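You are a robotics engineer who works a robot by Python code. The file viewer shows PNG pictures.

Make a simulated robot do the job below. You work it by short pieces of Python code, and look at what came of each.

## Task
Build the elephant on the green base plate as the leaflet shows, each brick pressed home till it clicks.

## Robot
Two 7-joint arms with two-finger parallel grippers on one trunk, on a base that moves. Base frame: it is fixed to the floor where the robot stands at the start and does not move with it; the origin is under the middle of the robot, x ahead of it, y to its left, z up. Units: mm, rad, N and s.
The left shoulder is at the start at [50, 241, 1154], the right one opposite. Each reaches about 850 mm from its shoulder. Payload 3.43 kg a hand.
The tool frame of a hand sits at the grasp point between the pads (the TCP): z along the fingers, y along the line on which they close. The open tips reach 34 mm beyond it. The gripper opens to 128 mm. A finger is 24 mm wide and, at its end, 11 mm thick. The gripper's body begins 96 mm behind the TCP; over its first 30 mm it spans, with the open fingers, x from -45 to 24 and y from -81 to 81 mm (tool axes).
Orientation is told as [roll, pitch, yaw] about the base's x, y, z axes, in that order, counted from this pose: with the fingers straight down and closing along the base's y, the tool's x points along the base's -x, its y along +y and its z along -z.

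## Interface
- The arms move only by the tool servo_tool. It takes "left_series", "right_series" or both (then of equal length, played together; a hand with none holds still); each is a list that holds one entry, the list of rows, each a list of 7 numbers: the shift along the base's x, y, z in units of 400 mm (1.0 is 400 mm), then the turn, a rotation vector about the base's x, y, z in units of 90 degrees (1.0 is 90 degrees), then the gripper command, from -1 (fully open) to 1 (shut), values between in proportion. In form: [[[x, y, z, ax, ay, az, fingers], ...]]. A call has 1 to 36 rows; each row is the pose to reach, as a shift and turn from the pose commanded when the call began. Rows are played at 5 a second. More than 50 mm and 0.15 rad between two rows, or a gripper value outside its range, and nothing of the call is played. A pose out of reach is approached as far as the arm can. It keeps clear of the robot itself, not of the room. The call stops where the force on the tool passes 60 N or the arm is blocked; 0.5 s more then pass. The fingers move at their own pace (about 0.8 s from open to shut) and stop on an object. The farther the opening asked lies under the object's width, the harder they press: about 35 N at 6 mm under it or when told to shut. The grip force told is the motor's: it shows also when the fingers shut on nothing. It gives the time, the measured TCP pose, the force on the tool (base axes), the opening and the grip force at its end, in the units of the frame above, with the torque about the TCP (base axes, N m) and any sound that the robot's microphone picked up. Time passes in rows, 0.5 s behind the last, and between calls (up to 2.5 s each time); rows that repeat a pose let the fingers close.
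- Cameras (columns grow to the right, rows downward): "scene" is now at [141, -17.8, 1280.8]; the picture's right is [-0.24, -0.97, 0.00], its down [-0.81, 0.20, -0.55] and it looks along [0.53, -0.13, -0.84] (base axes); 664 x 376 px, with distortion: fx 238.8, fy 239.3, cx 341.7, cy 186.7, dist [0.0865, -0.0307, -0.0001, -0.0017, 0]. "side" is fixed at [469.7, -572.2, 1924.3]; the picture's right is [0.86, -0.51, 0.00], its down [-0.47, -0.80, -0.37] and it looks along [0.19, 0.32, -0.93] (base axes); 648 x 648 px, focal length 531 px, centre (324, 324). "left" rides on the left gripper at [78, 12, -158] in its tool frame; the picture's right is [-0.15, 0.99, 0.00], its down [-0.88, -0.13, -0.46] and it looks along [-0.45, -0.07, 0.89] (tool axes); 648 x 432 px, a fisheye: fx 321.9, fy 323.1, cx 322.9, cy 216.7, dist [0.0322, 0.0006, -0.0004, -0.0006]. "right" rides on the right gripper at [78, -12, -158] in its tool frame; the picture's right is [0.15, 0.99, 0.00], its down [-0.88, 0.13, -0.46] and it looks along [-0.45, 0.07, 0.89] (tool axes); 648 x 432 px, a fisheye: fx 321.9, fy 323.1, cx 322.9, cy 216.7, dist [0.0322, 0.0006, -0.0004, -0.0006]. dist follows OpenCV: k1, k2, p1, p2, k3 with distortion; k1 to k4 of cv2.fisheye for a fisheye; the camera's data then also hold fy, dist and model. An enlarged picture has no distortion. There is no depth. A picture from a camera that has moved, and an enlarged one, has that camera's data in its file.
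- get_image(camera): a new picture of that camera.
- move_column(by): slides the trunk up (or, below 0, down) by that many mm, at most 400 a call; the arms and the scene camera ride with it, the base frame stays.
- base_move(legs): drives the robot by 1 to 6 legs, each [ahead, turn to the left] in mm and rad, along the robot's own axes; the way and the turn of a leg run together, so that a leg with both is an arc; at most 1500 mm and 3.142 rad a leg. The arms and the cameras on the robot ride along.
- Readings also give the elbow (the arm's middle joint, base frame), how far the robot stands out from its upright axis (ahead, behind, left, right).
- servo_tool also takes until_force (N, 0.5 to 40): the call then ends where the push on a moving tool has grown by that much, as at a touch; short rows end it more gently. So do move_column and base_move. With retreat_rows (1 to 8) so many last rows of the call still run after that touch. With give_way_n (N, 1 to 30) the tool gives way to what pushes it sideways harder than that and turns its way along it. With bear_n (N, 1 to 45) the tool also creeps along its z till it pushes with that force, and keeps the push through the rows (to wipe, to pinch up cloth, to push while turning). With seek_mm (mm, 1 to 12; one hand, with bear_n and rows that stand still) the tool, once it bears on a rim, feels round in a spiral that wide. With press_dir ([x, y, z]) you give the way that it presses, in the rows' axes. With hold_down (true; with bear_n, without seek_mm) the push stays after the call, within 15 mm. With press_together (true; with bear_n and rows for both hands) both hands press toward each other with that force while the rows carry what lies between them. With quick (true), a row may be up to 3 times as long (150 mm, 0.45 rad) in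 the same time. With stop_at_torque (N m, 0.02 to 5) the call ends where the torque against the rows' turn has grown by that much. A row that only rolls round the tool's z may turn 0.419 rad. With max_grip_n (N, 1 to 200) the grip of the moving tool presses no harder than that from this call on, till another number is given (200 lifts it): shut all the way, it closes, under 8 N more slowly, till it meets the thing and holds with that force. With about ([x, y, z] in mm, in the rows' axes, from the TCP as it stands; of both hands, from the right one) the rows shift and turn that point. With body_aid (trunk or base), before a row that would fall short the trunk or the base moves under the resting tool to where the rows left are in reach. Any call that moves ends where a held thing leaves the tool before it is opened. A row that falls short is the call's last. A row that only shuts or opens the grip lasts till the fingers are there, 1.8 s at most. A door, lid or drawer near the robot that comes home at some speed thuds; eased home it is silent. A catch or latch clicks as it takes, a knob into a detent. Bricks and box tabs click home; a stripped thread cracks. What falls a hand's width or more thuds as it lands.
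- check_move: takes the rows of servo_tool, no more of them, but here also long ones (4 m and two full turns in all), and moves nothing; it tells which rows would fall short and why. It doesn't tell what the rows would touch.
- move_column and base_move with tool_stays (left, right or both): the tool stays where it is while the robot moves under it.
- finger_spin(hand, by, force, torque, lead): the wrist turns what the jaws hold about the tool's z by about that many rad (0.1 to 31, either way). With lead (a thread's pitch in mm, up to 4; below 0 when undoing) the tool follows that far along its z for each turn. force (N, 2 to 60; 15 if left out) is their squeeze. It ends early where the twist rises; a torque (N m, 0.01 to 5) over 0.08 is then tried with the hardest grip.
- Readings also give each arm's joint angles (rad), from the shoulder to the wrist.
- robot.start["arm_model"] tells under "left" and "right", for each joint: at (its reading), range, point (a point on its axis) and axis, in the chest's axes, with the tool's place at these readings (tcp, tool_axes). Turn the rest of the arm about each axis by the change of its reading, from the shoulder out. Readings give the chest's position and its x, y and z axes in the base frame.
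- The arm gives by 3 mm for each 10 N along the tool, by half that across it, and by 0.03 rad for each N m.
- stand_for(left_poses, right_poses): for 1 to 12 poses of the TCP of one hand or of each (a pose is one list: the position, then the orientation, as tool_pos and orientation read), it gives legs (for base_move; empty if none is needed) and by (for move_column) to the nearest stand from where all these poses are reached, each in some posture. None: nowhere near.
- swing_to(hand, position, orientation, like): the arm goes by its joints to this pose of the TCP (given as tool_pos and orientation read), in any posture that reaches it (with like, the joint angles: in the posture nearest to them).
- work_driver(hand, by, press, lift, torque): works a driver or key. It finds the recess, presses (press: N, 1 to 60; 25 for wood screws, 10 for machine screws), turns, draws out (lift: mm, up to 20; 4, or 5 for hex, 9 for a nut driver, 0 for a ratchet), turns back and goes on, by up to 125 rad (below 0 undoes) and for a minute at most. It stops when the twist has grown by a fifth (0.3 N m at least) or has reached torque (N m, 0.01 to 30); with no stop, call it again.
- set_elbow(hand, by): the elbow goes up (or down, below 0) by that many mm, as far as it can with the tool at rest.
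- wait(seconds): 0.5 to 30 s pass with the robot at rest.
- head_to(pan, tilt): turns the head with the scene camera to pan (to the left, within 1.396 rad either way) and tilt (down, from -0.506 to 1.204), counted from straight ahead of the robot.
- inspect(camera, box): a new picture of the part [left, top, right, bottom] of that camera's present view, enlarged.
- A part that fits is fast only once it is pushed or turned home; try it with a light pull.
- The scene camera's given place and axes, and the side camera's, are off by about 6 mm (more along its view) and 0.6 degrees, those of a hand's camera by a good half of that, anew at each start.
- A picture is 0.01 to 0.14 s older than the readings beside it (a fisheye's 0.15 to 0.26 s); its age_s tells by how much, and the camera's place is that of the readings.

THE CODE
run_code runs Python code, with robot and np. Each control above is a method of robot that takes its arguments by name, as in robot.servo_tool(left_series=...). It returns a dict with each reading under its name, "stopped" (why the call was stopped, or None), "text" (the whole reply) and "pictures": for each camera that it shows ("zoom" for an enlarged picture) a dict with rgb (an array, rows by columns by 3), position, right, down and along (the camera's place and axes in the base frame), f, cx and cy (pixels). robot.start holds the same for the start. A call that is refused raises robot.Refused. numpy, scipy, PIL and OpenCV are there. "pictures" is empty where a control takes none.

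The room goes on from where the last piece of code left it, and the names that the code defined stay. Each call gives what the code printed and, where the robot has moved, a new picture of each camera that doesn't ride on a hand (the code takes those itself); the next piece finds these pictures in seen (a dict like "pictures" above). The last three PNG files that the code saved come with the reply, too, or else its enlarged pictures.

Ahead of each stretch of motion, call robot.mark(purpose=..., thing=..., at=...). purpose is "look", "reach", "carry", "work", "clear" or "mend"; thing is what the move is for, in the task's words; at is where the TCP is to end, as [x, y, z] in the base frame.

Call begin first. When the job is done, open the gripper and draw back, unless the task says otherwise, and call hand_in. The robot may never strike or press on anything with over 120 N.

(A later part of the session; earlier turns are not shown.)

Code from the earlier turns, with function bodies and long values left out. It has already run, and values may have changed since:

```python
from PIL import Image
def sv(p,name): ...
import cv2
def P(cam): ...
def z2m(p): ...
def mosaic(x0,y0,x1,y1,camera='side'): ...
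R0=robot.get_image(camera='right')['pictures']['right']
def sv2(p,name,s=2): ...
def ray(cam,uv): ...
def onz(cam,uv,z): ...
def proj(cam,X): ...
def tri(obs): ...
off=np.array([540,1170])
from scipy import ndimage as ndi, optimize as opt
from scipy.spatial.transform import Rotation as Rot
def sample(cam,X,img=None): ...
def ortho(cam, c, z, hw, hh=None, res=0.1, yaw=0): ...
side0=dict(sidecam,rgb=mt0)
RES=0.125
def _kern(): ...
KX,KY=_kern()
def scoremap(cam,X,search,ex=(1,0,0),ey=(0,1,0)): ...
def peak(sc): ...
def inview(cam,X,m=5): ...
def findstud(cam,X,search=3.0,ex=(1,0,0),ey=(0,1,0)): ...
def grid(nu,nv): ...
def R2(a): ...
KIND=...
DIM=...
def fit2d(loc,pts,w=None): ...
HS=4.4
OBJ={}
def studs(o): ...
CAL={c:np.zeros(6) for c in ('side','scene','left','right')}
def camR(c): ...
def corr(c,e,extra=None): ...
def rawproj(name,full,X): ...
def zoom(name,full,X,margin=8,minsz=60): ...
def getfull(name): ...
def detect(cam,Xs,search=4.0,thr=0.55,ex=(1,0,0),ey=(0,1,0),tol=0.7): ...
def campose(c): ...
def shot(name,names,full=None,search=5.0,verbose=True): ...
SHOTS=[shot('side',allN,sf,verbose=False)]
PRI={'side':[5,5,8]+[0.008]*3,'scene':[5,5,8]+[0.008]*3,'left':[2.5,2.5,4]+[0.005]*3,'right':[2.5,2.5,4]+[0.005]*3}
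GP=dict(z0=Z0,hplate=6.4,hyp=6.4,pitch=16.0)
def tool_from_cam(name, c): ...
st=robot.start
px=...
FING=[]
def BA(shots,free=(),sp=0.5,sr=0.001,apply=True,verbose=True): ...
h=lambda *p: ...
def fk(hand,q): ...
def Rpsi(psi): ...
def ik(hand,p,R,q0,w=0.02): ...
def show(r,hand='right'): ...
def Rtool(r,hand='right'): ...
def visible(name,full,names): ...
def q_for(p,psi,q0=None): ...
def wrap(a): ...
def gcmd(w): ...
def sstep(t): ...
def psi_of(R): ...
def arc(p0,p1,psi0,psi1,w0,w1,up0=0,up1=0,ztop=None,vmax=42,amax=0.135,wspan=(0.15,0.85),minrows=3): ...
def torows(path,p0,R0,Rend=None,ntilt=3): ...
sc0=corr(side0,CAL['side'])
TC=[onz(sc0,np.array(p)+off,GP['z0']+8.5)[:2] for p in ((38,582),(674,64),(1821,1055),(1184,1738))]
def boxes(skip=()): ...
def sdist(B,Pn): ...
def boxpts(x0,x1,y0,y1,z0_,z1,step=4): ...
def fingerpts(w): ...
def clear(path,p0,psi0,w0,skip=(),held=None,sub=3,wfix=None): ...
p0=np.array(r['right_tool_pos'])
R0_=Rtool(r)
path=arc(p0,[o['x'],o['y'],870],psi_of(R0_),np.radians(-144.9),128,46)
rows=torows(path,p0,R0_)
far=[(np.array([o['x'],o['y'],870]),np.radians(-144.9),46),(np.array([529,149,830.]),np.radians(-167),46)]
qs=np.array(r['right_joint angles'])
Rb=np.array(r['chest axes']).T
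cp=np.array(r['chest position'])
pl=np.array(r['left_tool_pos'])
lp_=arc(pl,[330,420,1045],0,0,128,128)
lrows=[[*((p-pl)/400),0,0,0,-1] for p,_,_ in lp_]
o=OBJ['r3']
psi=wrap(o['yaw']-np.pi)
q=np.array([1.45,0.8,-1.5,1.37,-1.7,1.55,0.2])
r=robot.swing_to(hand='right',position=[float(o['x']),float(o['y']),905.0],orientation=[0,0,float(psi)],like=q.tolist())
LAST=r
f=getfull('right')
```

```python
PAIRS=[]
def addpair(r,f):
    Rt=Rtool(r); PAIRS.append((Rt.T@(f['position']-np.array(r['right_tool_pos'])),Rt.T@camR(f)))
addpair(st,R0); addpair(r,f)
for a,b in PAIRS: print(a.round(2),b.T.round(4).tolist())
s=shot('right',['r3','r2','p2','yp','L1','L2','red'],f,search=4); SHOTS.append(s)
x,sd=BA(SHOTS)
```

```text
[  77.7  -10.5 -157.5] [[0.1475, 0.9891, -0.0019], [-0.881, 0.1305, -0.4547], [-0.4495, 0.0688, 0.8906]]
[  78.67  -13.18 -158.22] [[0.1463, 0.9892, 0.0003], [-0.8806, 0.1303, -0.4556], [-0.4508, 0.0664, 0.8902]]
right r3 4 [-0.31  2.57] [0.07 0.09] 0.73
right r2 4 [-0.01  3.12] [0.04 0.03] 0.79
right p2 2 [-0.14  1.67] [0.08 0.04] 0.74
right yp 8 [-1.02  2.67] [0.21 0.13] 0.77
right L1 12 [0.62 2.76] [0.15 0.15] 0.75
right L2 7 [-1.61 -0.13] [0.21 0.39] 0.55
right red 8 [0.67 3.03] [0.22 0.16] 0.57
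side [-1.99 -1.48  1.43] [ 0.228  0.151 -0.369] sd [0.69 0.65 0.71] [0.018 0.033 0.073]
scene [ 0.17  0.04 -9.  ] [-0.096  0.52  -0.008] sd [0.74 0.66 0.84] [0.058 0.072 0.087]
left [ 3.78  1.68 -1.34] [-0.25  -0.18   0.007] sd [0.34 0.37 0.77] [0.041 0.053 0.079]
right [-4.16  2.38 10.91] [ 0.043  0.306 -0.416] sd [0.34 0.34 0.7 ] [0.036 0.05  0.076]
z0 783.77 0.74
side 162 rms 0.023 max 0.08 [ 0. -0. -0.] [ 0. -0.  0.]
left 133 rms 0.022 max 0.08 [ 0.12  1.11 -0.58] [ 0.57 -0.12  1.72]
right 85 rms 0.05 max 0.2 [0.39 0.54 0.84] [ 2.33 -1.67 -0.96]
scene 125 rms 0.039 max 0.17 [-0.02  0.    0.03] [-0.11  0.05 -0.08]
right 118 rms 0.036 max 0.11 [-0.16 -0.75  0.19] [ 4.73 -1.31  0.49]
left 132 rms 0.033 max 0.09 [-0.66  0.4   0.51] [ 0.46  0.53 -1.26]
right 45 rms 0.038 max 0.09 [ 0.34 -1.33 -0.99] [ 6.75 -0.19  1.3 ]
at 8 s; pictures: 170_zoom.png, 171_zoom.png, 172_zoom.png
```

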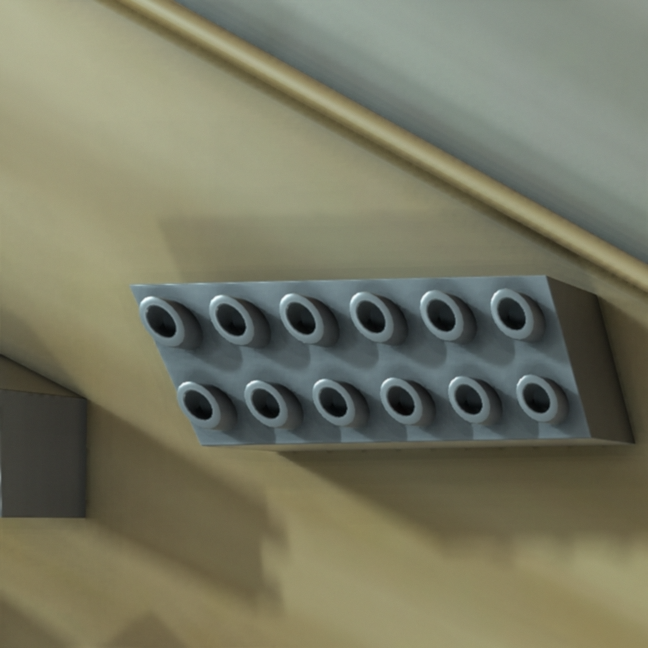

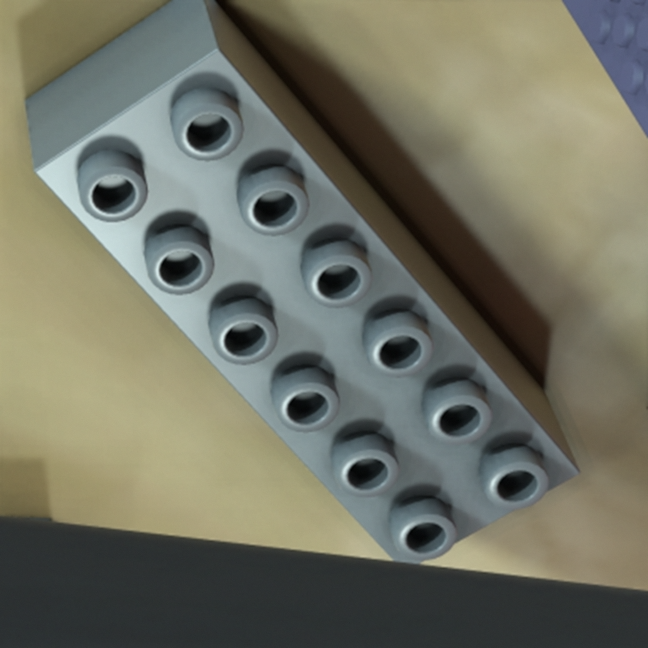

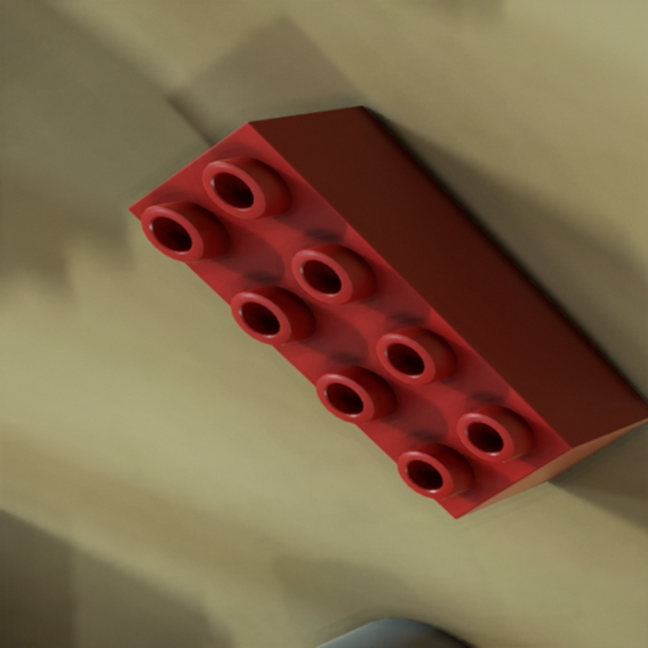

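```python
x,sd=BA(SHOTS,sp=1.0,sr=0.003)
# tool frame in true camera axes
Rnom=np.mean([b for a,b in PAIRS],0); u_,_,vt=np.linalg.svd(Rnom); Rnom=u_@vt
RTC=Rnom@Rot.from_rotvec(CAL['right'][3:]).as_matrix()     # camera axes in tool frame
def rr(x):
    out=[]
    for (name,pose,uv,X),(c,uv0,(sx,sy)) in zip(FING[4:],px['right']):
        Y=RTC.T@(np.array([sx*11.6,sy*64.2,34])-x); out.append((Y[:2]/Y[2]-uv)*Y[2])
    return np.concatenate(out)
s_=opt.least_squares(rr,[78,-12,-158.]); PTC=s_.x; print('cam in tool',PTC.round(2),s_.fun.round(2))
def tool_of(c):
    Rc=np.array([c['right'],c['down'],c['along']]).T; Rt=Rc@RTC.T
    return c['position']-Rt@PTC,Rt
def pnp(s,sp=1.5,sr=0.004,verbose=True):
    X=np.array([studs(OBJ[o[0]])[o[1]] for o in s['obs']]); uv=np.array([o[2:4] for o in s['obs']])
    def res(e,raw=False):
        c=corr(s['pose'],CAL[s['cam']],e); Y=X-c['position']; zc=Y@c['along']
        d=((np.c_[Y@c['right'],Y@c['down']]/zc[:,None]-uv)*zc[:,None])
        if raw: return d
        d=d.ravel()/0.05
        return np.r_[d*np.sqrt(2/(np.sqrt(1+d*d)+1)),e/([sp]*3+[sr]*3)]
    e=opt.least_squares(res,np.zeros(6),x_scale=[1,1,1,.002,.002,.002]).x; d=res(e,True); s['extra']=e
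    if verbose:
        per={}
        for o,di in zip(s['obs'],d): per.setdefault(o[0],[]).append(di)
        print('pnp n',len(X),'rms',d.std().round(3),'e',e[:3].round(2),(e[3:]*1000).round(1),{k:(len(v),np.mean(v,0).round(2).tolist()) for k,v in per.items()})
    return corr(s['pose'],CAL[s['cam']],e)
def tiltof(R): return (Rot.from_matrix(R@Rpsi(psi_of(R)).T).as_rotvec()[:2]*1000).round(1)
c=pnp(SHOTS[-1]); pt,Rt=tool_of(c); print(pt.round(2),np.degrees(psi_of(Rt)).round(2),tiltof(Rt),'read',r['right_tool_pos'],tiltof(Rtool(r)))
for k in (2,4):
    c=pnp(SHOTS[k],verbose=False); p_,R_=tool_of(c); print(p_.round(2),np.degrees(psi_of(R_)).round(2),tiltof(R_))
for n,o in OBJ.items(): print(n,round(o['x'],1),round(o['y'],1),round(np.degrees(o['yaw']),1),end=' | ')
```

```text
side [-2.19 -1.12  1.39] [ 0.231  0.172 -0.324] sd [0.99 0.84 0.87] [0.018 0.043 0.1  ]
scene [ 0.07 -0.04 -8.73] [-0.085  0.483  0.03 ] sd [1.24 1.14 1.28] [0.161 0.169 0.18 ]
left [ 3.31  1.94 -0.97] [-0.249 -0.227  0.042] sd [0.51 0.51 0.9 ] [0.105 0.109 0.13 ]
right [-4.23  2.23 10.85] [ 0.059  0.201 -0.33 ] sd [0.47 0.44 0.83] [0.088 0.101 0.12 ]
z0 783.66 0.87
side 162 rms 0.022 max 0.07 [ 0. -0. -0.] [ 0. -0. -0.]
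left 133 rms 0.022 max 0.07 [ 0.08  1.53 -0.46] [ 1.05 -0.24  1.78]
right 85 rms 0.049 max 0.19 [0.51 0.58 0.7 ] [ 3.52 -2.03  0.38]
scene 125 rms 0.039 max 0.19 [-0.07  0.02  0.12] [-0.88  0.43 -0.71]
right 118 rms 0.035 max 0.1 [-0.03 -0.78  0.06] [ 5.95 -1.43  1.84]
left 132 rms 0.033 max 0.1 [-0.74  0.67  0.67] [ 1.01  0.55 -1.2 ]
right 45 rms 0.03 max 0.07 [ 0.32 -2.1  -1.06] [ 6.46 -0.97  2.45]
cam in tool [  70.32  -14.3  -149.62] [ 0.1   0.09 -0.09 -0.44  0.15  0.17 -0.16  0.17]
pnp n 45 rms 0.03 e [ 0.31 -2.13 -1.06] [ 6.5 -1.   2.4] {'r3': (4, [0.01, 0.01]), 'r2': (4, [-0.01, -0.0]), 'p2': (2, [-0.01, -0.04]), 'yp': (8, [0.02, 0.04]), 'L1': (12, [-0.0, 0.01]), 'L2': (7, [-0.01, -0.01]), 'red': (8, [-0.01, -0.03])}
[ 674.35 -153.09  904.65] -145.66 [6.1 3.2] read [674.4, -154.1, 906.1] [-0.9  3. ]
[ 261.21 -157.23 1102.62] 0.06 [ 4.6 -1.2]
[ 361.99  -73.49 1101.47] 15.47 [ 5.5 -1.5]
plate 440.3 -119.4 -72.2 | gA 332.0 126.4 13.0 | gB 527.7 152.7 -76.9 | gC 534.3 -302.3 41.1 | red 474.0 59.7 69.8 | yp 578.7 -145.4 50.0 | L1 615.1 63.3 -45.9 | L2 631.3 -282.3 82.5 | r1 383.7 36.8 35.3 | r2 669.5 -68.8 -12.8 | r3 674.8 -153.1 34.3 | r4 551.1 -370.8 27.6 | ry 707.4 -260.2 -25.6 | or 517.5 -227.4 27.4 | p1 519.7 -59.2 -6.5 | p2 712.2 -210.1 -11.2 | t1 483.5 -357.5 -51.2 | t2 471.8 -407.3 5.3 | sA 743.2 -321.8 -6.2 | sB 668.7 -357.7 12.4 | s4 445.8 165.9 157.0 |
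at 8 s; pictures: none, as the robot has not moved
```

```python
EST=dict(p=pt.copy(),R=Rt.copy(),w=128.0)
LOG=[]
def go(path,label='',**kw):
    global LAST
    Rend=kw.pop('Rend',None)
    rows=torows(path,EST['p'],EST['R'],Rend)
    r=robot.servo_tool(right_series=[rows],**kw); prev=LAST; LAST=r
    p,psi,w=path[-1]
    if r['stopped'] or kw.get('bear_n'):
        EST['p']=EST['p']+np.array(r['right_tool_pos'])-np.array(prev['right_tool_pos']); EST['R']=Rtool(r)@Rtool(prev).T@EST['R']
    else:
        EST['p']=np.array(p,float); EST['R']=Rpsi(psi) if Rend is None else Rot.from_rotvec(Rend).as_matrix()@Rpsi(psi)
    EST['w']=w
    print(label,len(rows),'rows',end=' '); show(r); LOG.append((label,r['text']))
    return r
def line(p1,psi1,w1,fr,lat=None):
    """straight move; fr: fractions for z, lat: fractions for the rest"""
    p0=EST['p'];psi0=psi_of(EST['R']); p1=np.array(p1,float); lat=lat or fr
    return [(np.r_[p0[:2]+(p1-p0)[:2]*b,p0[2]+(p1-p0)[2]*a],psi0+(psi1-psi0)*b,w1) for a,b in zip(fr,lat)]
def look(names,search=3,set_est=True,verbose=False):
    global FR
    FR=getfull('right'); addpair(LAST,FR)
    # predict the camera from my estimate
    s=shotp(FR,names,search,verbose); c=pnp(s); p,R=tool_of(c)
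    print('tool',p.round(2),'psi',np.degrees(psi_of(R)).round(2),'tilt',tiltof(R),'| vs est',(p-EST['p']).round(2),np.degrees(psi_of(R)-psi_of(EST['R'])).round(2),'| vs read',(p-LAST['right_tool_pos']).round(1))
    if set_est: EST['p']=p;EST['R']=R
    global CAM; CAM=c; SHOTS.append(s)
    return s
def camfrom(p,R,z):
    Rc=R@RTC; d=dict(z); d.update(position=p+R@PTC,right=Rc[:,0],down=Rc[:,1],along=Rc[:,2]); return d
def zoomp(full,X,margin=10,minsz=70):
    fc=camfrom(EST['p'],EST['R'],full); X=np.atleast_2d(X)
    XX=np.concatenate([X+d for d in ([margin,margin,0],[-margin,margin,0],[margin,-margin,0],[-margin,-margin,0])])
    uv=rawproj('right',fc,XX); lo=uv.min(0);hi=uv.max(0);c=(lo+hi)/2; s=np.maximum((hi-lo)/2,minsz/2)
    b=[int(max(0,c[0]-s[0])),int(max(0,c[1]-s[1])),int(min(648,c[0]+s[0]+1)),int(min(330,c[1]+s[1]+1))]
    if b[2]-b[0]<25 or b[3]-b[1]<25: return None
    return robot.inspect(camera='right',box=b)['pictures']['zoom']
def hidden(X,campos,skip):
    """stud hidden by bricks or fingers?"""
    t=np.linspace(0.004,0.6,150)[:,None]
    rim=[X+[4*np.cos(a),4*np.sin(a),0] for a in (0,1.57,3.14,4.71)]
    Pn=np.concatenate([Y+(campos-Y)*t for Y in rim])
    B=[b for b in boxes(skip) if not b[0].endswith('.stud') and b[7]>X[2]-1 and b[0]!='tub']
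    if B and sdist(B,Pn)[0]<0: return True
    q=(Pn-EST['p'])@EST['R']; w=LAST['right_gripper_width']
    m=(np.abs(q[:,0])<12.5)&(np.abs(q[:,1])>w/2-0.5)&(np.abs(q[:,1])<w/2+np.where(q[:,2]>6,12,19))&(q[:,2]<34.5)
    m|=(q[:,2]<-96)&(q[:,0]<26)
    if HELD:
        l,w_,h_=DIM[OBJ[HELD['n']]['kind']]; qq=(q-HELD['p'])@HELD['R']
        m|=(np.abs(qq[:,0])<l/2)&(np.abs(qq[:,1])<w_/2)&(qq[:,2]>0)&(qq[:,2]<h_+2)
    return m.any()
HELD=None
ZOOMS={}
def shotp(full,names,search=3,verbose=False,thr=0.55):
    obs=[]; cp_=EST['p']+EST['R']@PTC
    for n in names:
        Xs=studs(OBJ[n]); idx=[i for i,X in enumerate(Xs) if not hidden(X,cp_,(n,)+((HELD['n'],) if HELD else ()))]
        if not idx: continue
        groups=[idx] if len(Xs)<=12 else [g for g in ([i for i in idx if i<30],[i for i in idx if i>=30]) if g]
        for g in groups:
            z=zoomp(full,Xs[g])
            if z is None: continue
            zc=camfrom(EST['p'],EST['R'],z); det=detect(zc,Xs[g],search,thr); ZOOMS[n]=z
            for i,Y,uv,s in det: obs.append((n,g[i],(uv[0]-z['cx'])/z['f'],(uv[1]-z['cy'])/z['f']))
            if verbose and det:
                d=np.array([Y-Xs[g][i] for i,Y,uv,s in det]); print(n,len(det),'/',len(g),d.mean(0)[:2].round(2),d.std(0)[:2].round(2),round(min(s for i,Y,uv,s in det),2))
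    return dict(cam='right',pose=campose(full),obs=obs)
def blank():
    Image.fromarray(np.zeros((2,2,3),np.uint8)).save('a.png')
o=OBJ['r3']; psi=wrap(o['yaw']-np.pi); tgt=[o['x'],o['y'],GP['z0']+7+34]
path=line(tgt,psi,46,[0.08,0.27,0.5,0.72,0.88,0.97,1],[0.4,0.8,1,1,1,1,1])
print(clear(path,EST['p'],psi,46))
robot.mark(purpose='reach',thing='grey round brick (first leg)',at=tgt)
r=go(path,'down',until_force=None) if False else go(path,'down')
s=look(['r3','r2','p2','yp','ry','L2'],verbose=True); sv2(FR,'a.png')
```

```text
[(57.9, 'r3.stud'), (43.0, 'r3.stud'), (25.6, 'r3.stud'), (11.8, 'r3.stud'), (7.0, 'r3'), (7.0, 'r3'), (7.0, 'r3')]
down 7 rows time_s=9.9; stopped=None; tool_pos=[674.7, -153.9, 826.5]; orientation=[0.006, -0.005, -2.544]; ft_force=[0.2, 0.3, 0.1]; torque=[0.0, 0.01, 0.0]; gripper_width=45.6; grasp_force=0.0; joint angles=[1.332, 0.803, -1.482, 1.326, -1.717, 1.454, 0.199]
  extra {"right joints allow a turn about the tool's z of": [2.793, -3.142]}
r3 2 / 4 [-0.6  -0.46] [0.06 0.14] 0.72
r2 4 / 4 [-0.96 -1.37] [0.08 0.07] 0.75
p2 1 / 1 [-0.97  0.76] [0. 0.] 0.69
ry 4 / 4 [-0.64  1.74] [0.12 0.18] 0.56
pnp n 11 rms 0.035 e [1.23 2.29 2.03] [-0.2 -2.4 -0.4] {'r3': (2, [-0.07, 0.05]), 'r2': (4, [0.01, -0.01]), 'p2': (1, [-0.0, 0.02]), 'ry': (4, [0.01, -0.01])}
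tool [ 675.99 -151.91  826.78] psi -145.84 tilt [-6.9 -1.2] | vs est [1.21 1.2  2.12] -0.16 | vs read [1.3 2.  0.3]
at 10 s; pictures: scene, side, a.png
```

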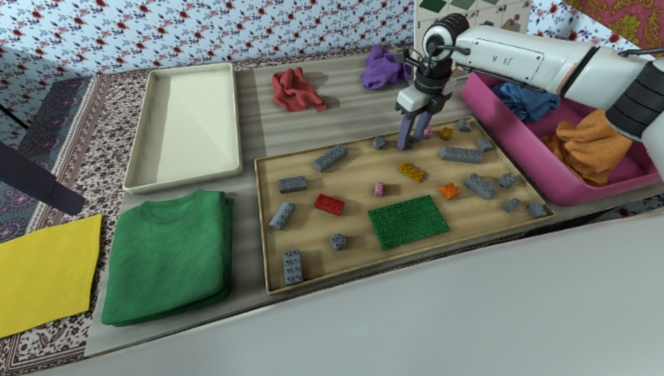

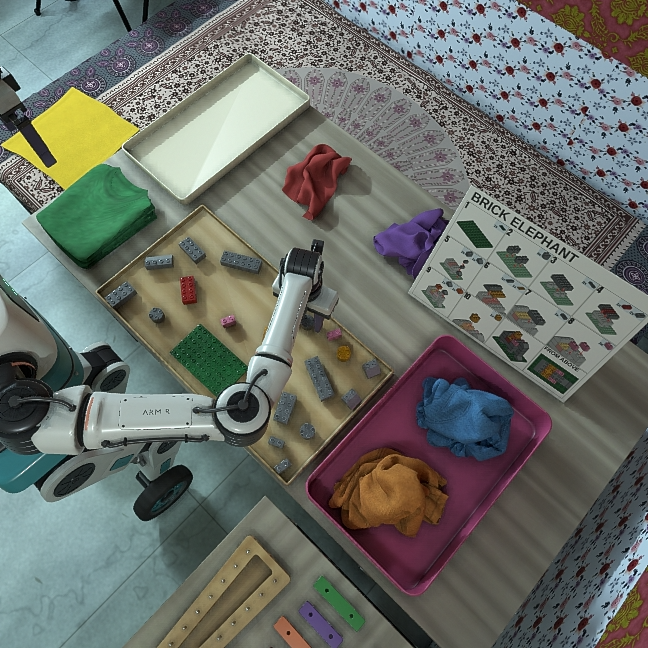

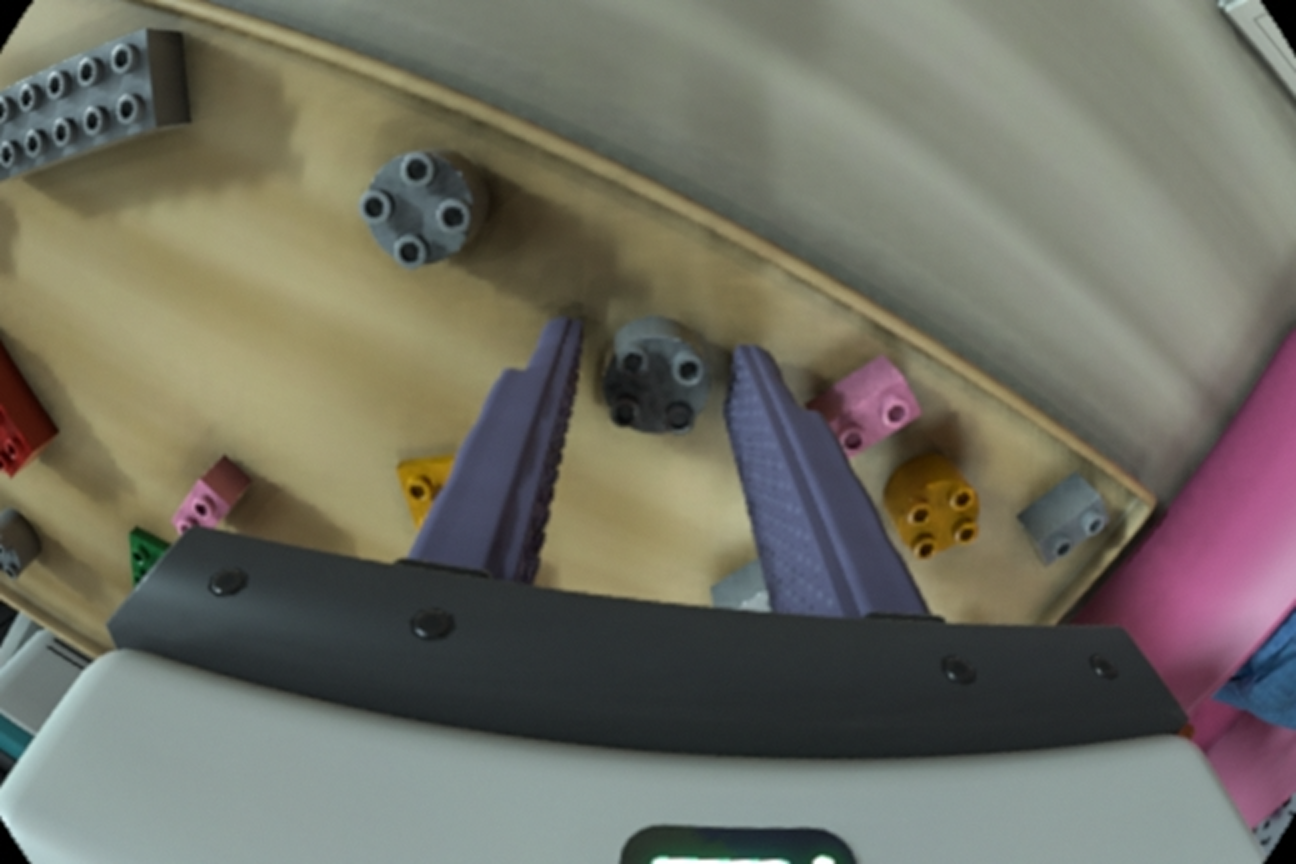

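```python
SHOTS.pop()
s=look(['r3','r2','p2','yp','ry','L1','sA','p1','red'],verbose=True,set_est=False)
def overlay(z,cam,Xs,name=None,s=1):
    im=cv2.resize(np.asarray(z['rgb']),None,fx=s,fy=s,interpolation=cv2.INTER_CUBIC).copy()
    c=dict(z); c.update({k:cam[k] for k in ('position','right','down','along')})
    a=np.linspace(0,2*np.pi,24,endpoint=False)
    for X in Xs:
        for rad in (3.0,4.65):
            for uv in proj(c,X+np.c_[rad*np.cos(a),rad*np.sin(a),0*a]): cv2.circle(im,tuple(int(v) for v in (uv*s-0.5).round()),1,(255,0,0),-1)
    if name: Image.fromarray(im).save(name)
    return im
ims=[overlay(ZOOMS[n],CAM,studs(OBJ[n])) for n in ('r3','r2','ry','L1')]
Image.fromarray(np.vstack([np.hstack(ims[:2]),np.hstack(ims[2:])])).save('a.png')
```

```text
r3 2 / 4 [ 0.08 -0.02] [0.02 0.04] 0.74
r2 4 / 4 [-0.02 -0.05] [0.02 0.01] 0.78
p2 1 / 1 [ 0.03 -0.02] [0. 0.] 0.73
ry 4 / 4 [0.01 0.02] [0.02 0.01] 0.57
L1 12 / 12 [-0.44  0.78] [0.12 0.17] 0.71
sA 2 / 2 [-0.1   0.43] [0.01 0.01] 0.63
p1 1 / 2 [-0.05  0.09] [0. 0.] 0.73
red 2 / 8 [-0.45  0.43] [0.05 0.04] 0.79
pnp n 28 rms 0.05 e [1.52 3.13 1.59] [-4.3 -0.2  0.1] {'r3': (2, [0.05, 0.13]), 'r2': (4, [-0.04, 0.01]), 'p2': (1, [0.04, 0.06]), 'ry': (4, [-0.05, -0.07]), 'L1': (12, [0.01, -0.02]), 'sA': (2, [0.04, 0.02]), 'p1': (1, [0.06, 0.08]), 'red': (2, [0.0, 0.09])}
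tool [ 675.98 -151.71  826.66] psi -145.8 tilt [-11.   1.] | vs est [-0.01  0.19 -0.12] 0.03 | vs read [1.3 2.2 0.2]
at 10 s; pictures: a.png
```

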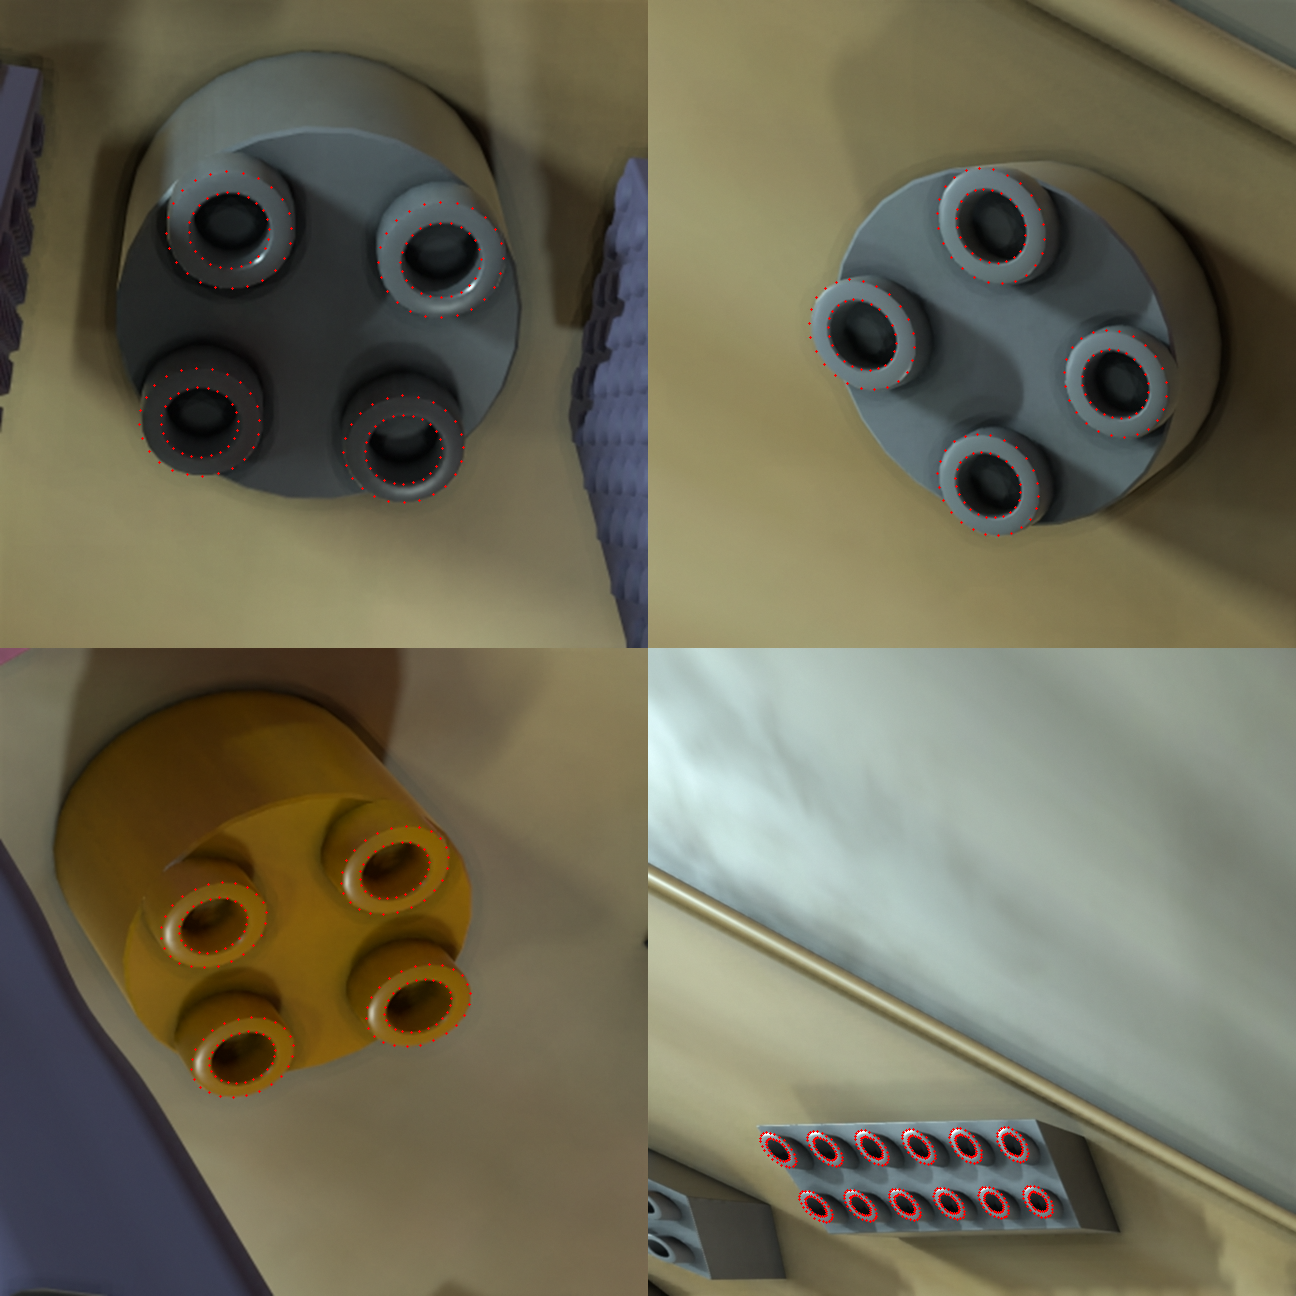

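```python
def BAi(shots,sp=1.5,sr=0.006,freez=False,fi=1.0):
    names=sorted({o[0] for s in shots for o in s['obs']}); cams=list(CAL)
    x0=np.r_[np.concatenate([CAL[c] for c in cams]),GP['z0'],np.zeros(4*5),np.concatenate([[OBJ[n]['x'],OBJ[n]['y'],OBJ[n]['yaw'],0] for n in names]),np.zeros(6*len(shots))]
    o0=45; s0=o0+4*len(names); pre=[]
    for s in shots:
        oi=np.array([names.index(o[0]) for o in s['obs']]); loc=np.array([KIND[OBJ[o[0]]['kind']][o[1]] for o in s['obs']]); uv=np.array([o[2:4] for o in s['obs']])
        pre.append((oi,loc,uv,np.array([DIM[OBJ[o[0]]['kind']][2] for o in s['obs']])))
    def und(uv,k,cam):
        d=np.c_[uv,np.ones(len(uv))]; rr_=np.linalg.norm(uv,axis=1)
        if cam in('left','right'):
            th=np.arctan(rr_); p=uv/rr_[:,None]*th[:,None]
            p=p*(1+k[0]+k[1]*th**2)[:,None]*[1,1+k[4]]+k[2:4]; th=np.linalg.norm(p,axis=1); return p/th[:,None]*np.tan(th)[:,None]
        return uv*(1+k[0]+k[1]*rr_**2)[:,None]*[1,1+k[4]]+k[2:4]
    def res(x,split=False):
        ob=x[o0:s0].reshape(-1,4); out=[]
        for k,(s,(oi,l,uv,hh)) in enumerate(zip(shots,pre)):
            ci=cams.index(s['cam']); c=corr(s['pose'],x[6*ci:6*ci+6],x[s0+6*k:s0+6*k+6] if s['cam']!='side' else None)
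            a=ob[oi]; cs,sn=np.cos(a[:,2]),np.sin(a[:,2])
            X=np.c_[a[:,0]+cs*l[:,0]-sn*l[:,1],a[:,1]+sn*l[:,0]+cs*l[:,1],x[24]+HS+hh+a[:,3]]-c['position']
            zc=X@c['along']; out.append(((np.c_[X@c['right'],X@c['down']]/zc[:,None]-und(uv,x[25+5*ci:30+5*ci],s['cam']))*zc[:,None]).ravel()/0.03)
        if split: return out
        for name,pose,uv,X in FING:
            ci=cams.index(name); c=corr(pose,x[6*ci:6*ci+6],x[s0+6*(1 if name=='left' else 2):][:6]*0); Y=X-c['position']; zc=Y@c['along']
            out.append((np.array([Y@c['right'],Y@c['down']])/zc-und(uv[None],x[25+5*ci:30+5*ci],name)[0])*zc/0.8)
        for i,c in enumerate(cams): out.append(x[6*i:6*i+6]/PRI[c])
        out.append(x[25:45]/(0.01*fi)); out.append(ob[:,3]/(0.3 if freez else 0.001))
        out.append((x[s0:].reshape(-1,6)/([sp]*3+[sr]*3)).ravel())
        return np.concatenate(out)
    sol=opt.least_squares(res,x0,x_scale='jac'); x=sol.x
    sd=np.sqrt(np.diag(np.linalg.pinv(sol.jac.T@sol.jac)))
    print('cost',round(sol.cost,1))
    for i,c in enumerate(cams): print(c,x[6*i:6*i+3].round(2),(1000*x[6*i+3:6*i+6]).round(1),'intr',(1000*x[25+5*i:30+5*i]).round(1),(1000*sd[25+5*i:30+5*i]).round(1))
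    if freez: print(dict(zip(names,x[o0:s0].reshape(-1,4)[:,3].round(2).tolist())))
    for k,(s,r_) in enumerate(zip(shots,res(x,True))): print(s['cam'],len(r_)//2,'rms',(r_.std()*0.03).round(3),x[s0+6*k:s0+6*k+3].round(2),(x[s0+6*k+3:s0+6*k+6]*1000).round(1))
    return x
_=BAi(SHOTS,fi=1e-3); _=BAi(SHOTS); _=BAi(SHOTS,freez=True,fi=1e-3); blank()
```

```text
cost 1041.5
side [-2.72 -0.19  1.02] [ 4.   3.6 -4.2] intr [-0.  0.  0. -0. -0.] [0. 0. 0. 0. 0.]
scene [ 0.16  0.11 -8.57] [-1.1  6.7  1.2] intr [ 0.  0.  0.  0. -0.] [0. 0. 0. 0. 0.]
left [ 2.92  2.04 -0.72] [-4.  -3.2  1.3] intr [-0.  0.  0.  0.  0.] [0. 0. 0. 0. 0.]
right [-4.15  1.97 10.28] [ 0.   2.1 -3.5] intr [-0. -0.  0. -0.  0.] [0. 0. 0. 0. 0.]
side 162 rms 0.023 [ 0. -0.  0.] [ 0. -0. -0.]
left 133 rms 0.022 [-0.05  1.52 -0.38] [ 0.  -0.5  0.3]
right 85 rms 0.048 [0.59 0.41 0.23] [ 3.6 -1.1  1.5]
scene 125 rms 0.038 [-0.17  0.03  0.25] [-2.6  1.3 -2.6]
right 118 rms 0.036 [ 0.14 -1.01 -0.41] [ 5.8 -0.5  3. ]
left 132 rms 0.033 [-0.82  0.54  0.76] [ 0.1  0.  -2.6]
right 45 rms 0.031 [-0.35 -3.44 -1.54] [ 7.1 -1.8  3.6]
right 28 rms 0.042 [0.86 1.79 1.12] [-3.8 -1.   1.3]
cost 934.5
side [-3.06  1.27  2.08] [ 3.6  5.1 -4.9] intr [ 1.6  1.2 -0.9 -1.9 -1.1] [3.3 1.  0.6 1.4 0.3]
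scene [  0.16   1.53 -10.39] [1.2 6.6 1. ] intr [-3.7  0.8  0.   0.5 -1.6] [3.3 0.4 0.2 2.1 0.4]
left [ 2.83  2.18 -0.21] [-3.7 -3.6  1. ] intr [ 1.3 -0.5  0.8 -0.4  0.6] [0.7 0.3 0.3 0.3 0.1]
right [-4.11  1.68  9.38] [-1.3  1.4 -3.9] intr [-2.4  1.   0.6  0.  -0.6] [0.9 0.5 0.3 0.2 0.2]
side 162 rms 0.022 [-0. -0. -0.] [-0.  0.  0.]
left 133 rms 0.019 [ 0.24  1.5  -0.43] [-0.2 -0.6  0.5]
right 85 rms 0.046 [0.26 0.41 0.44] [ 3.4 -1.2  1.5]
scene 125 rms 0.036 [-0.31  0.06  0.23] [-2.9  0.  -2.5]
right 118 rms 0.034 [-0.18 -1.08 -0.17] [ 5.5 -0.6  3.1]
left 132 rms 0.032 [-0.68  0.54  0.59] [-0.2 -0.4 -2.2]
right 45 rms 0.029 [-0.09 -3.34 -1.53] [ 7.3 -2.2  3.9]
right 28 rms 0.04 [1.03 1.84 0.98] [-3.8 -1.2  1.8]
cost 910.9
side [-3.2   0.57  1.06] [ 4.8  4.1 -4.5] intr [-0.  0.  0.  0. -0.] [0. 0. 0. 0. 0.]
scene [ 0.21  0.28 -8.48] [-0.6  6.5  1.3] intr [ 0.  0.  0.  0. -0.] [0. 0. 0. 0. 0.]
left [ 2.93  1.95 -0.72] [-4.4 -3.2  1.3] intr [0. 0. 0. 0. 0.] [0. 0. 0. 0. 0.]
right [-4.18  1.92 10.21] [-0.2  2.2 -3.5] intr [-0. -0.  0. -0.  0.] [0. 0. 0. 0. 0.]
{'L1': 0.06, 'L2': 0.07, 'gA': -0.15, 'gB': 0.08, 'gC': -0.01, 'or': -0.03, 'p1': -0.0, 'p2': 0.11, 'plate': -0.12, 'r1': -0.24, 'r2': 0.11, 'r3': 0.08, 'r4': 0.0, 'red': 0.0, 'ry': 0.16, 's4': 0.01, 'sA': 0.13, 'sB': -0.11, 't1': -0.09, 't2': -0.11, 'yp': 0.07}
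side 162 rms 0.023 [-0. -0. -0.] [ 0. -0. -0.]
left 133 rms 0.024 [-0.02  1.52 -0.37] [ 0.2 -0.8  0.4]
right 85 rms 0.041 [ 0.52  0.4  -0.03] [ 3.6 -1.7  1.6]
scene 125 rms 0.034 [-0.18  0.02  0.24] [-2.5  1.  -2.6]
right 118 rms 0.036 [ 0.17 -1.03 -0.51] [ 5.8 -1.   3. ]
left 132 rms 0.03 [-0.86  0.57  0.73] [ 0.1 -0.4 -2.6]
right 45 rms 0.03 [-0.29 -3.41 -1.34] [ 7.2 -2.4  3.6]
right 28 rms 0.04 [0.93 1.8  1.34] [-3.6 -1.6  1.3]
at 10 s; pictures: none, as the robot has not moved
```

```python
p_,R_=tool_of(CAM); EST['p']=p_;EST['R']=R_
o=OBJ['r3']; psi=wrap(o['yaw']-np.pi); tgt=np.array([o['x'],o['y'],GP['z0']+7+34])
path=[(tgt,psi,46),(tgt,psi,40),(tgt,psi,20),(tgt,psi,20),(tgt,psi,20)]
rows=torows(path,EST['p'],EST['R'],ntilt=1)
r=robot.servo_tool(right_series=[rows]); LAST=r; show(r); EST.update(p=tgt.copy(),R=Rpsi(psi),w=20)
print(r['text'][-400:])
s=look(['r2','p2','yp','ry','L1','sA','p1','red'],verbose=True)
z=zoomp(FR,studs(OBJ['r3']),margin=22); overlay(z,CAM,studs(OBJ['r3']),'a.png',2);
```

```text
time_s=11.4; stopped=None; tool_pos=[673.1, -156.3, 822.9]; orientation=[-0.001, 0.002, -2.547]; ft_force=[-1.0, 0.0, -0.2]; torque=[-0.02, -0.05, 0.03]; gripper_width=30.2; grasp_force=35.2; joint angles=[1.325, 0.813, -1.48, 1.333, -1.714, 1.443, 0.194]
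  extra {'left_mean force': [-0.06, 0.18, -0.25], 'right_mean force': [-0.02, -0.09, 0.12], "right joints allow a turn about the tool's z of": [2.793, -3.142]}
, 1.333, -1.714, 1.443, 0.194]
right_elbow: [448.5, -359.9, 1097.3]
right joints allow a turn about the tool's z of: [2.793, -3.142]
trunk travel left (down, up): [-325.0, 76.0]
robot x, y, heading: [69.4, 5.7, 0.268]
stands out: [633.0, 280.0, 593.0, 515.0]
chest position: [68.4, 10.9, 1152.6]
chest axes: [[0.964, 0.266, 0.0], [-0.266, 0.964, 0.0], [0.0, 0.0, 1.0]]
head pan, tilt: [-0.246, 0.995]
r2 4 / 4 [-0.87  0.85] [0.06 0.04] 0.78
p2 2 / 2 [-0.14 -0.13] [0.05 0.06] 0.72
yp 3 / 3 [-1.25  0.27] [0.06 0.04] 0.77
ry 4 / 4 [-0.07 -0.55] [0.06 0.09] 0.57
L1 12 / 12 [-1.89  2.13] [0.27 0.22] 0.71
sA 2 / 2 [ 0.29 -0.57] [0.05 0.  ] 0.63
p1 1 / 2 [-2.23  0.6 ] [0. 0.] 0.75
pnp n 28 rms 0.043 e [ 2.14  3.09 -0.08] [-4.4 -0.9  0.7] {'r2': (4, [-0.02, 0.03]), 'p2': (2, [-0.01, 0.02]), 'yp': (3, [0.04, 0.11]), 'ry': (4, [-0.05, -0.06]), 'L1': (12, [0.0, -0.01]), 'sA': (2, [0.04, 0.01]), 'p1': (1, [0.01, 0.02])}
tool [ 674.97 -153.65  823.33] psi -145.82 tilt [-1.6 -0.2] | vs est [ 0.2  -0.54 -1.33] -0.14 | vs read [1.9 2.7 0.4]
at 11 s; pictures: scene, side, a.png
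```

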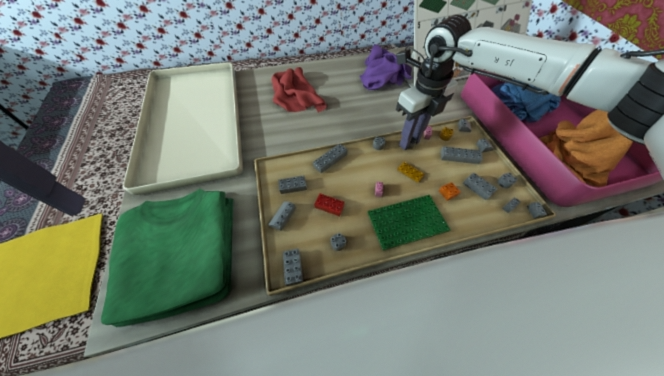

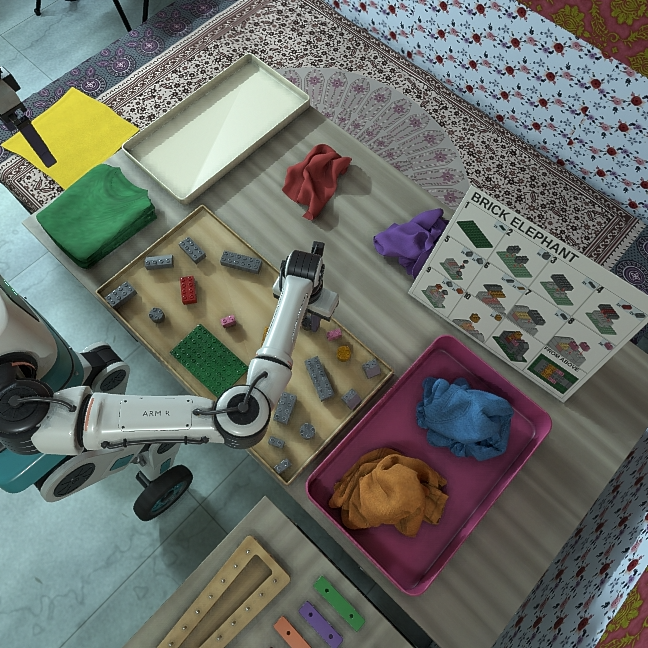

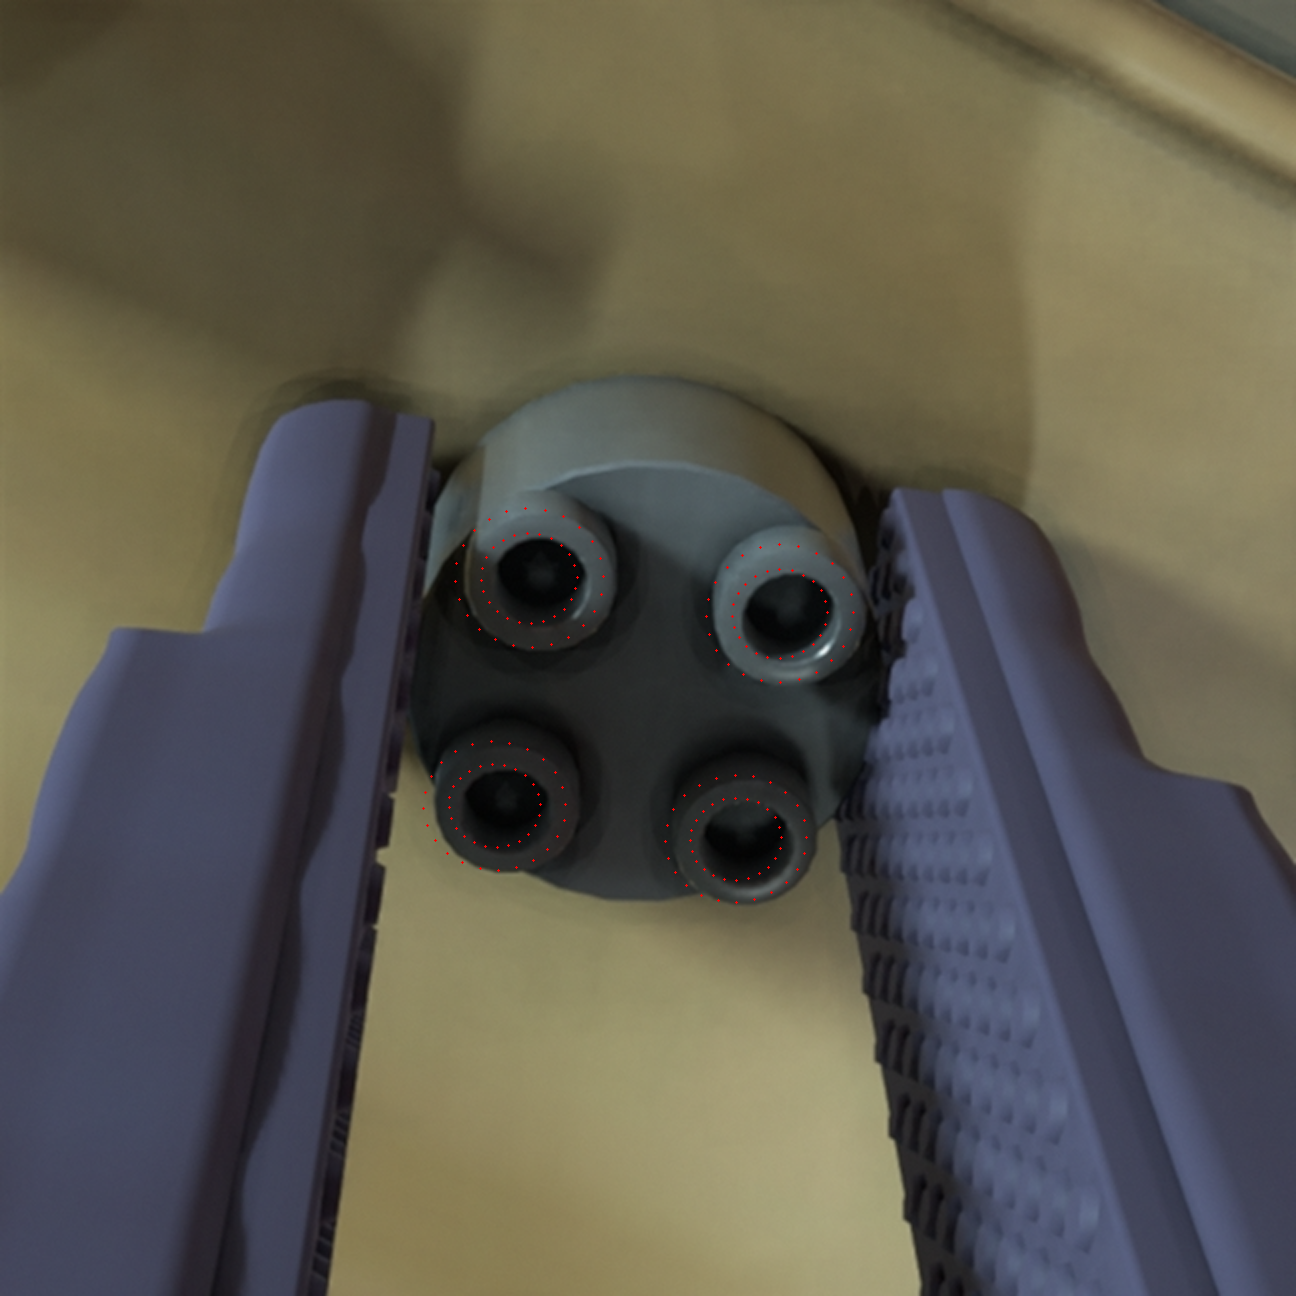

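```python
def scoremap(cam,X,search,ex=(1,0,0),ey=(0,1,0)):
    n=int(round((5.5+search)/RES)); a=np.arange(-n,n+1)*RES
    ex=np.array(ex,float);ey=np.array(ey,float)
    G=np.asarray(X,float)+a[None,:,None]*ex+a[:,None,None]*ey
    p=sample(cam,G).astype(np.float32)
    g=np.log(p.mean(-1)+4); g=cv2.GaussianBlur(g,(0,0),1.2)
    gx=cv2.Sobel(g,cv2.CV_32F,1,0)/8/RES; gy=cv2.Sobel(g,cv2.CV_32F,0,1)/8/RES
    m=np.hypot(gx,gy); s=1/np.sqrt(m*m+0.3**2)
    return cv2.matchTemplate(gx*s,KX,cv2.TM_CCORR)+cv2.matchTemplate(gy*s,KY,cv2.TM_CCORR)
def locstuds(kind):
    return np.c_[KIND[kind],np.full(len(KIND[kind]),DIM[kind][2]+HS)]
def grabbed(n):
    global HELD
    o=OBJ[n]; Rb_=Rot.from_euler('z',o['yaw']).as_matrix()
    HELD=dict(n=n,p=EST['R'].T@(np.array([o['x'],o['y'],o['zb']])-EST['p']),R=EST['R'].T@Rb_); o['gone']=True
def meas_held(sz=0.15,st_=0.004,search=2.5,update=True,pic=None):
    kind=OBJ[HELD['n']]['kind']; L=locstuds(kind)
    Xs=(L@HELD['R'].T+HELD['p'])@EST['R'].T+EST['p']
    z=zoomp(FR,Xs,margin=12); zc=camfrom(EST['p'],EST['R'],z); Rw=EST['R']@HELD['R']
    det=detect(zc,Xs,search,0.45,Rw[:,0],Rw[:,1])
    idx=[d[0] for d in det]; uv=np.array([[(d[2][0]-z['cx'])/z['f'],(d[2][1]-z['cy'])/z['f']] for d in det])
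    def res(e,raw=False):
        R=Rot.from_rotvec(e[3:]).as_matrix()@HELD['R']; Y=(L[idx]@R.T+HELD['p']+e[:3]-PTC)@RTC
        d=(Y[:,:2]/Y[:,2:]-uv)*Y[:,2:]
        if raw: return d
        d=d.ravel()/0.04
        return np.r_[d*np.sqrt(2/(np.sqrt(1+d*d)+1)),e/[3,3,sz,st_,st_,0.1]]
    e=opt.least_squares(res,np.zeros(6),x_scale=[1,1,1,.002,.002,.002]).x
    p=HELD['p']+e[:3]; R=Rot.from_rotvec(e[3:]).as_matrix()@HELD['R']
    print('held',len(idx),'/',len(L),'score',round(min(d[3] for d in det),2),'rms',res(e,True).std().round(3),'change',e[:3].round(2),(e[3:]*1000).round(1),'p',p.round(2),'yaw',np.degrees(np.arctan2(R[1,0],R[0,0])).round(2),'up',(R[:2,2]*1000).round(1))
    if update: HELD['p']=p;HELD['R']=R
    if pic: overlay(z,zc,(L@R.T+p)@EST['R'].T+EST['p'],pic,2 if pic=='a.png' else 1)
def heldpts():
    kind=OBJ[HELD['n']]['kind']; l,w,h_=DIM[kind]
    if kind=='rnd':
        a=np.linspace(0,2*np.pi,32,endpoint=False); Pn=np.concatenate([np.c_[r_*np.cos(a),r_*np.sin(a),0*a+z_] for r_,z_ in ((15.9,0),(10,0),(4,0),(15.9,10))])
    else: Pn=boxpts(-l/2+.1,l/2-.1,-w/2+.1,w/2-.1,0,min(h_,8),4)
    return Pn@HELD['R'].T+HELD['p']
def slot(col,row,lev):
    P_=OBJ['plate']; xy=R2(P_['yaw'])@np.array([(col-4.5)*16,(row-2.5)*16])+[P_['x'],P_['y']]
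    return np.r_[xy,P_['zb']+6.4+lev]
def tool_for(col,row,lev,psi_near,sym=np.pi/2):
    """tool pose that seats the held brick; the brick is levelled"""
    Rw=Rpsi(psi_near)@HELD['R']; yb=np.arctan2(Rw[1,0],Rw[0,0]); d=(OBJ['plate']['yaw']-yb+sym/2)%sym-sym/2
    Rt=Rot.from_euler('z',yb+d).as_matrix()@HELD['R'].T
    return slot(col,row,lev)-Rt@HELD['p'],Rt,yb+d
def held_err(col,row,lev,sym=np.pi/2):
    Rw=EST['R']@HELD['R']; pb=EST['p']+EST['R']@HELD['p']; d=pb-slot(col,row,lev); yb=np.arctan2(Rw[1,0],Rw[0,0])
    uv=R2(-OBJ['plate']['yaw'])@d[:2]
    print('brick vs seat: u %.2f v %.2f z %.2f yaw %.2f deg, lean(u,v) %s mrad'%(uv[0],uv[1],d[2],np.degrees((yb-OBJ['plate']['yaw']+sym/2)%sym-sym/2),(R2(-OBJ['plate']['yaw'])@Rw[:2,2]*1000).round(1)))
    return np.r_[uv,d[2]]
grabbed('r3'); meas_held()
PU=np.radians(-162.2); PV=np.radians(-72.2)
T=(5.5,3.5,0); pS,RS,_=tool_for(*T,PU); psi=psi_of(RS); print(pS,np.degrees(psi),tiltof(RS))
path=arc(EST['p'],pS+[0,0,12],psi_of(EST['R']),psi,20,20,up0=35,up1=15,ztop=862)
print(clear(path,EST['p'],psi_of(EST['R']),20,held=heldpts(),wfix=31))
print(robot.check_move(right_series=[torows(path,EST['p'],EST['R'])])['text']); blank()
```

```text
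held 4 / 4 score 0.5 rms 0.082 change [-0.24  0.62 -0.  ] [ 0.  -4.5 -4.2] p [-0.07  0.01 39.66] yaw -0.38 up [3.8 1.5]
[ 460.35336025 -129.7466172   829.72370801] -162.62848634620755 [-0.3 -4.1]
[(22.9, 'p2'), (23.1, 'p2'), (29.4, 'p2'), (28.5, 'yp.stud'), (27.8, 'yp.stud'), (27.8, 'yp.stud'), (27.9, 'plate.stud'), (26.8, 'plate.stud'), (13.0, 'plate.stud'), (7.5, 'plate.stud')]
every row is in reach
at 11 s; pictures: scene, side
```

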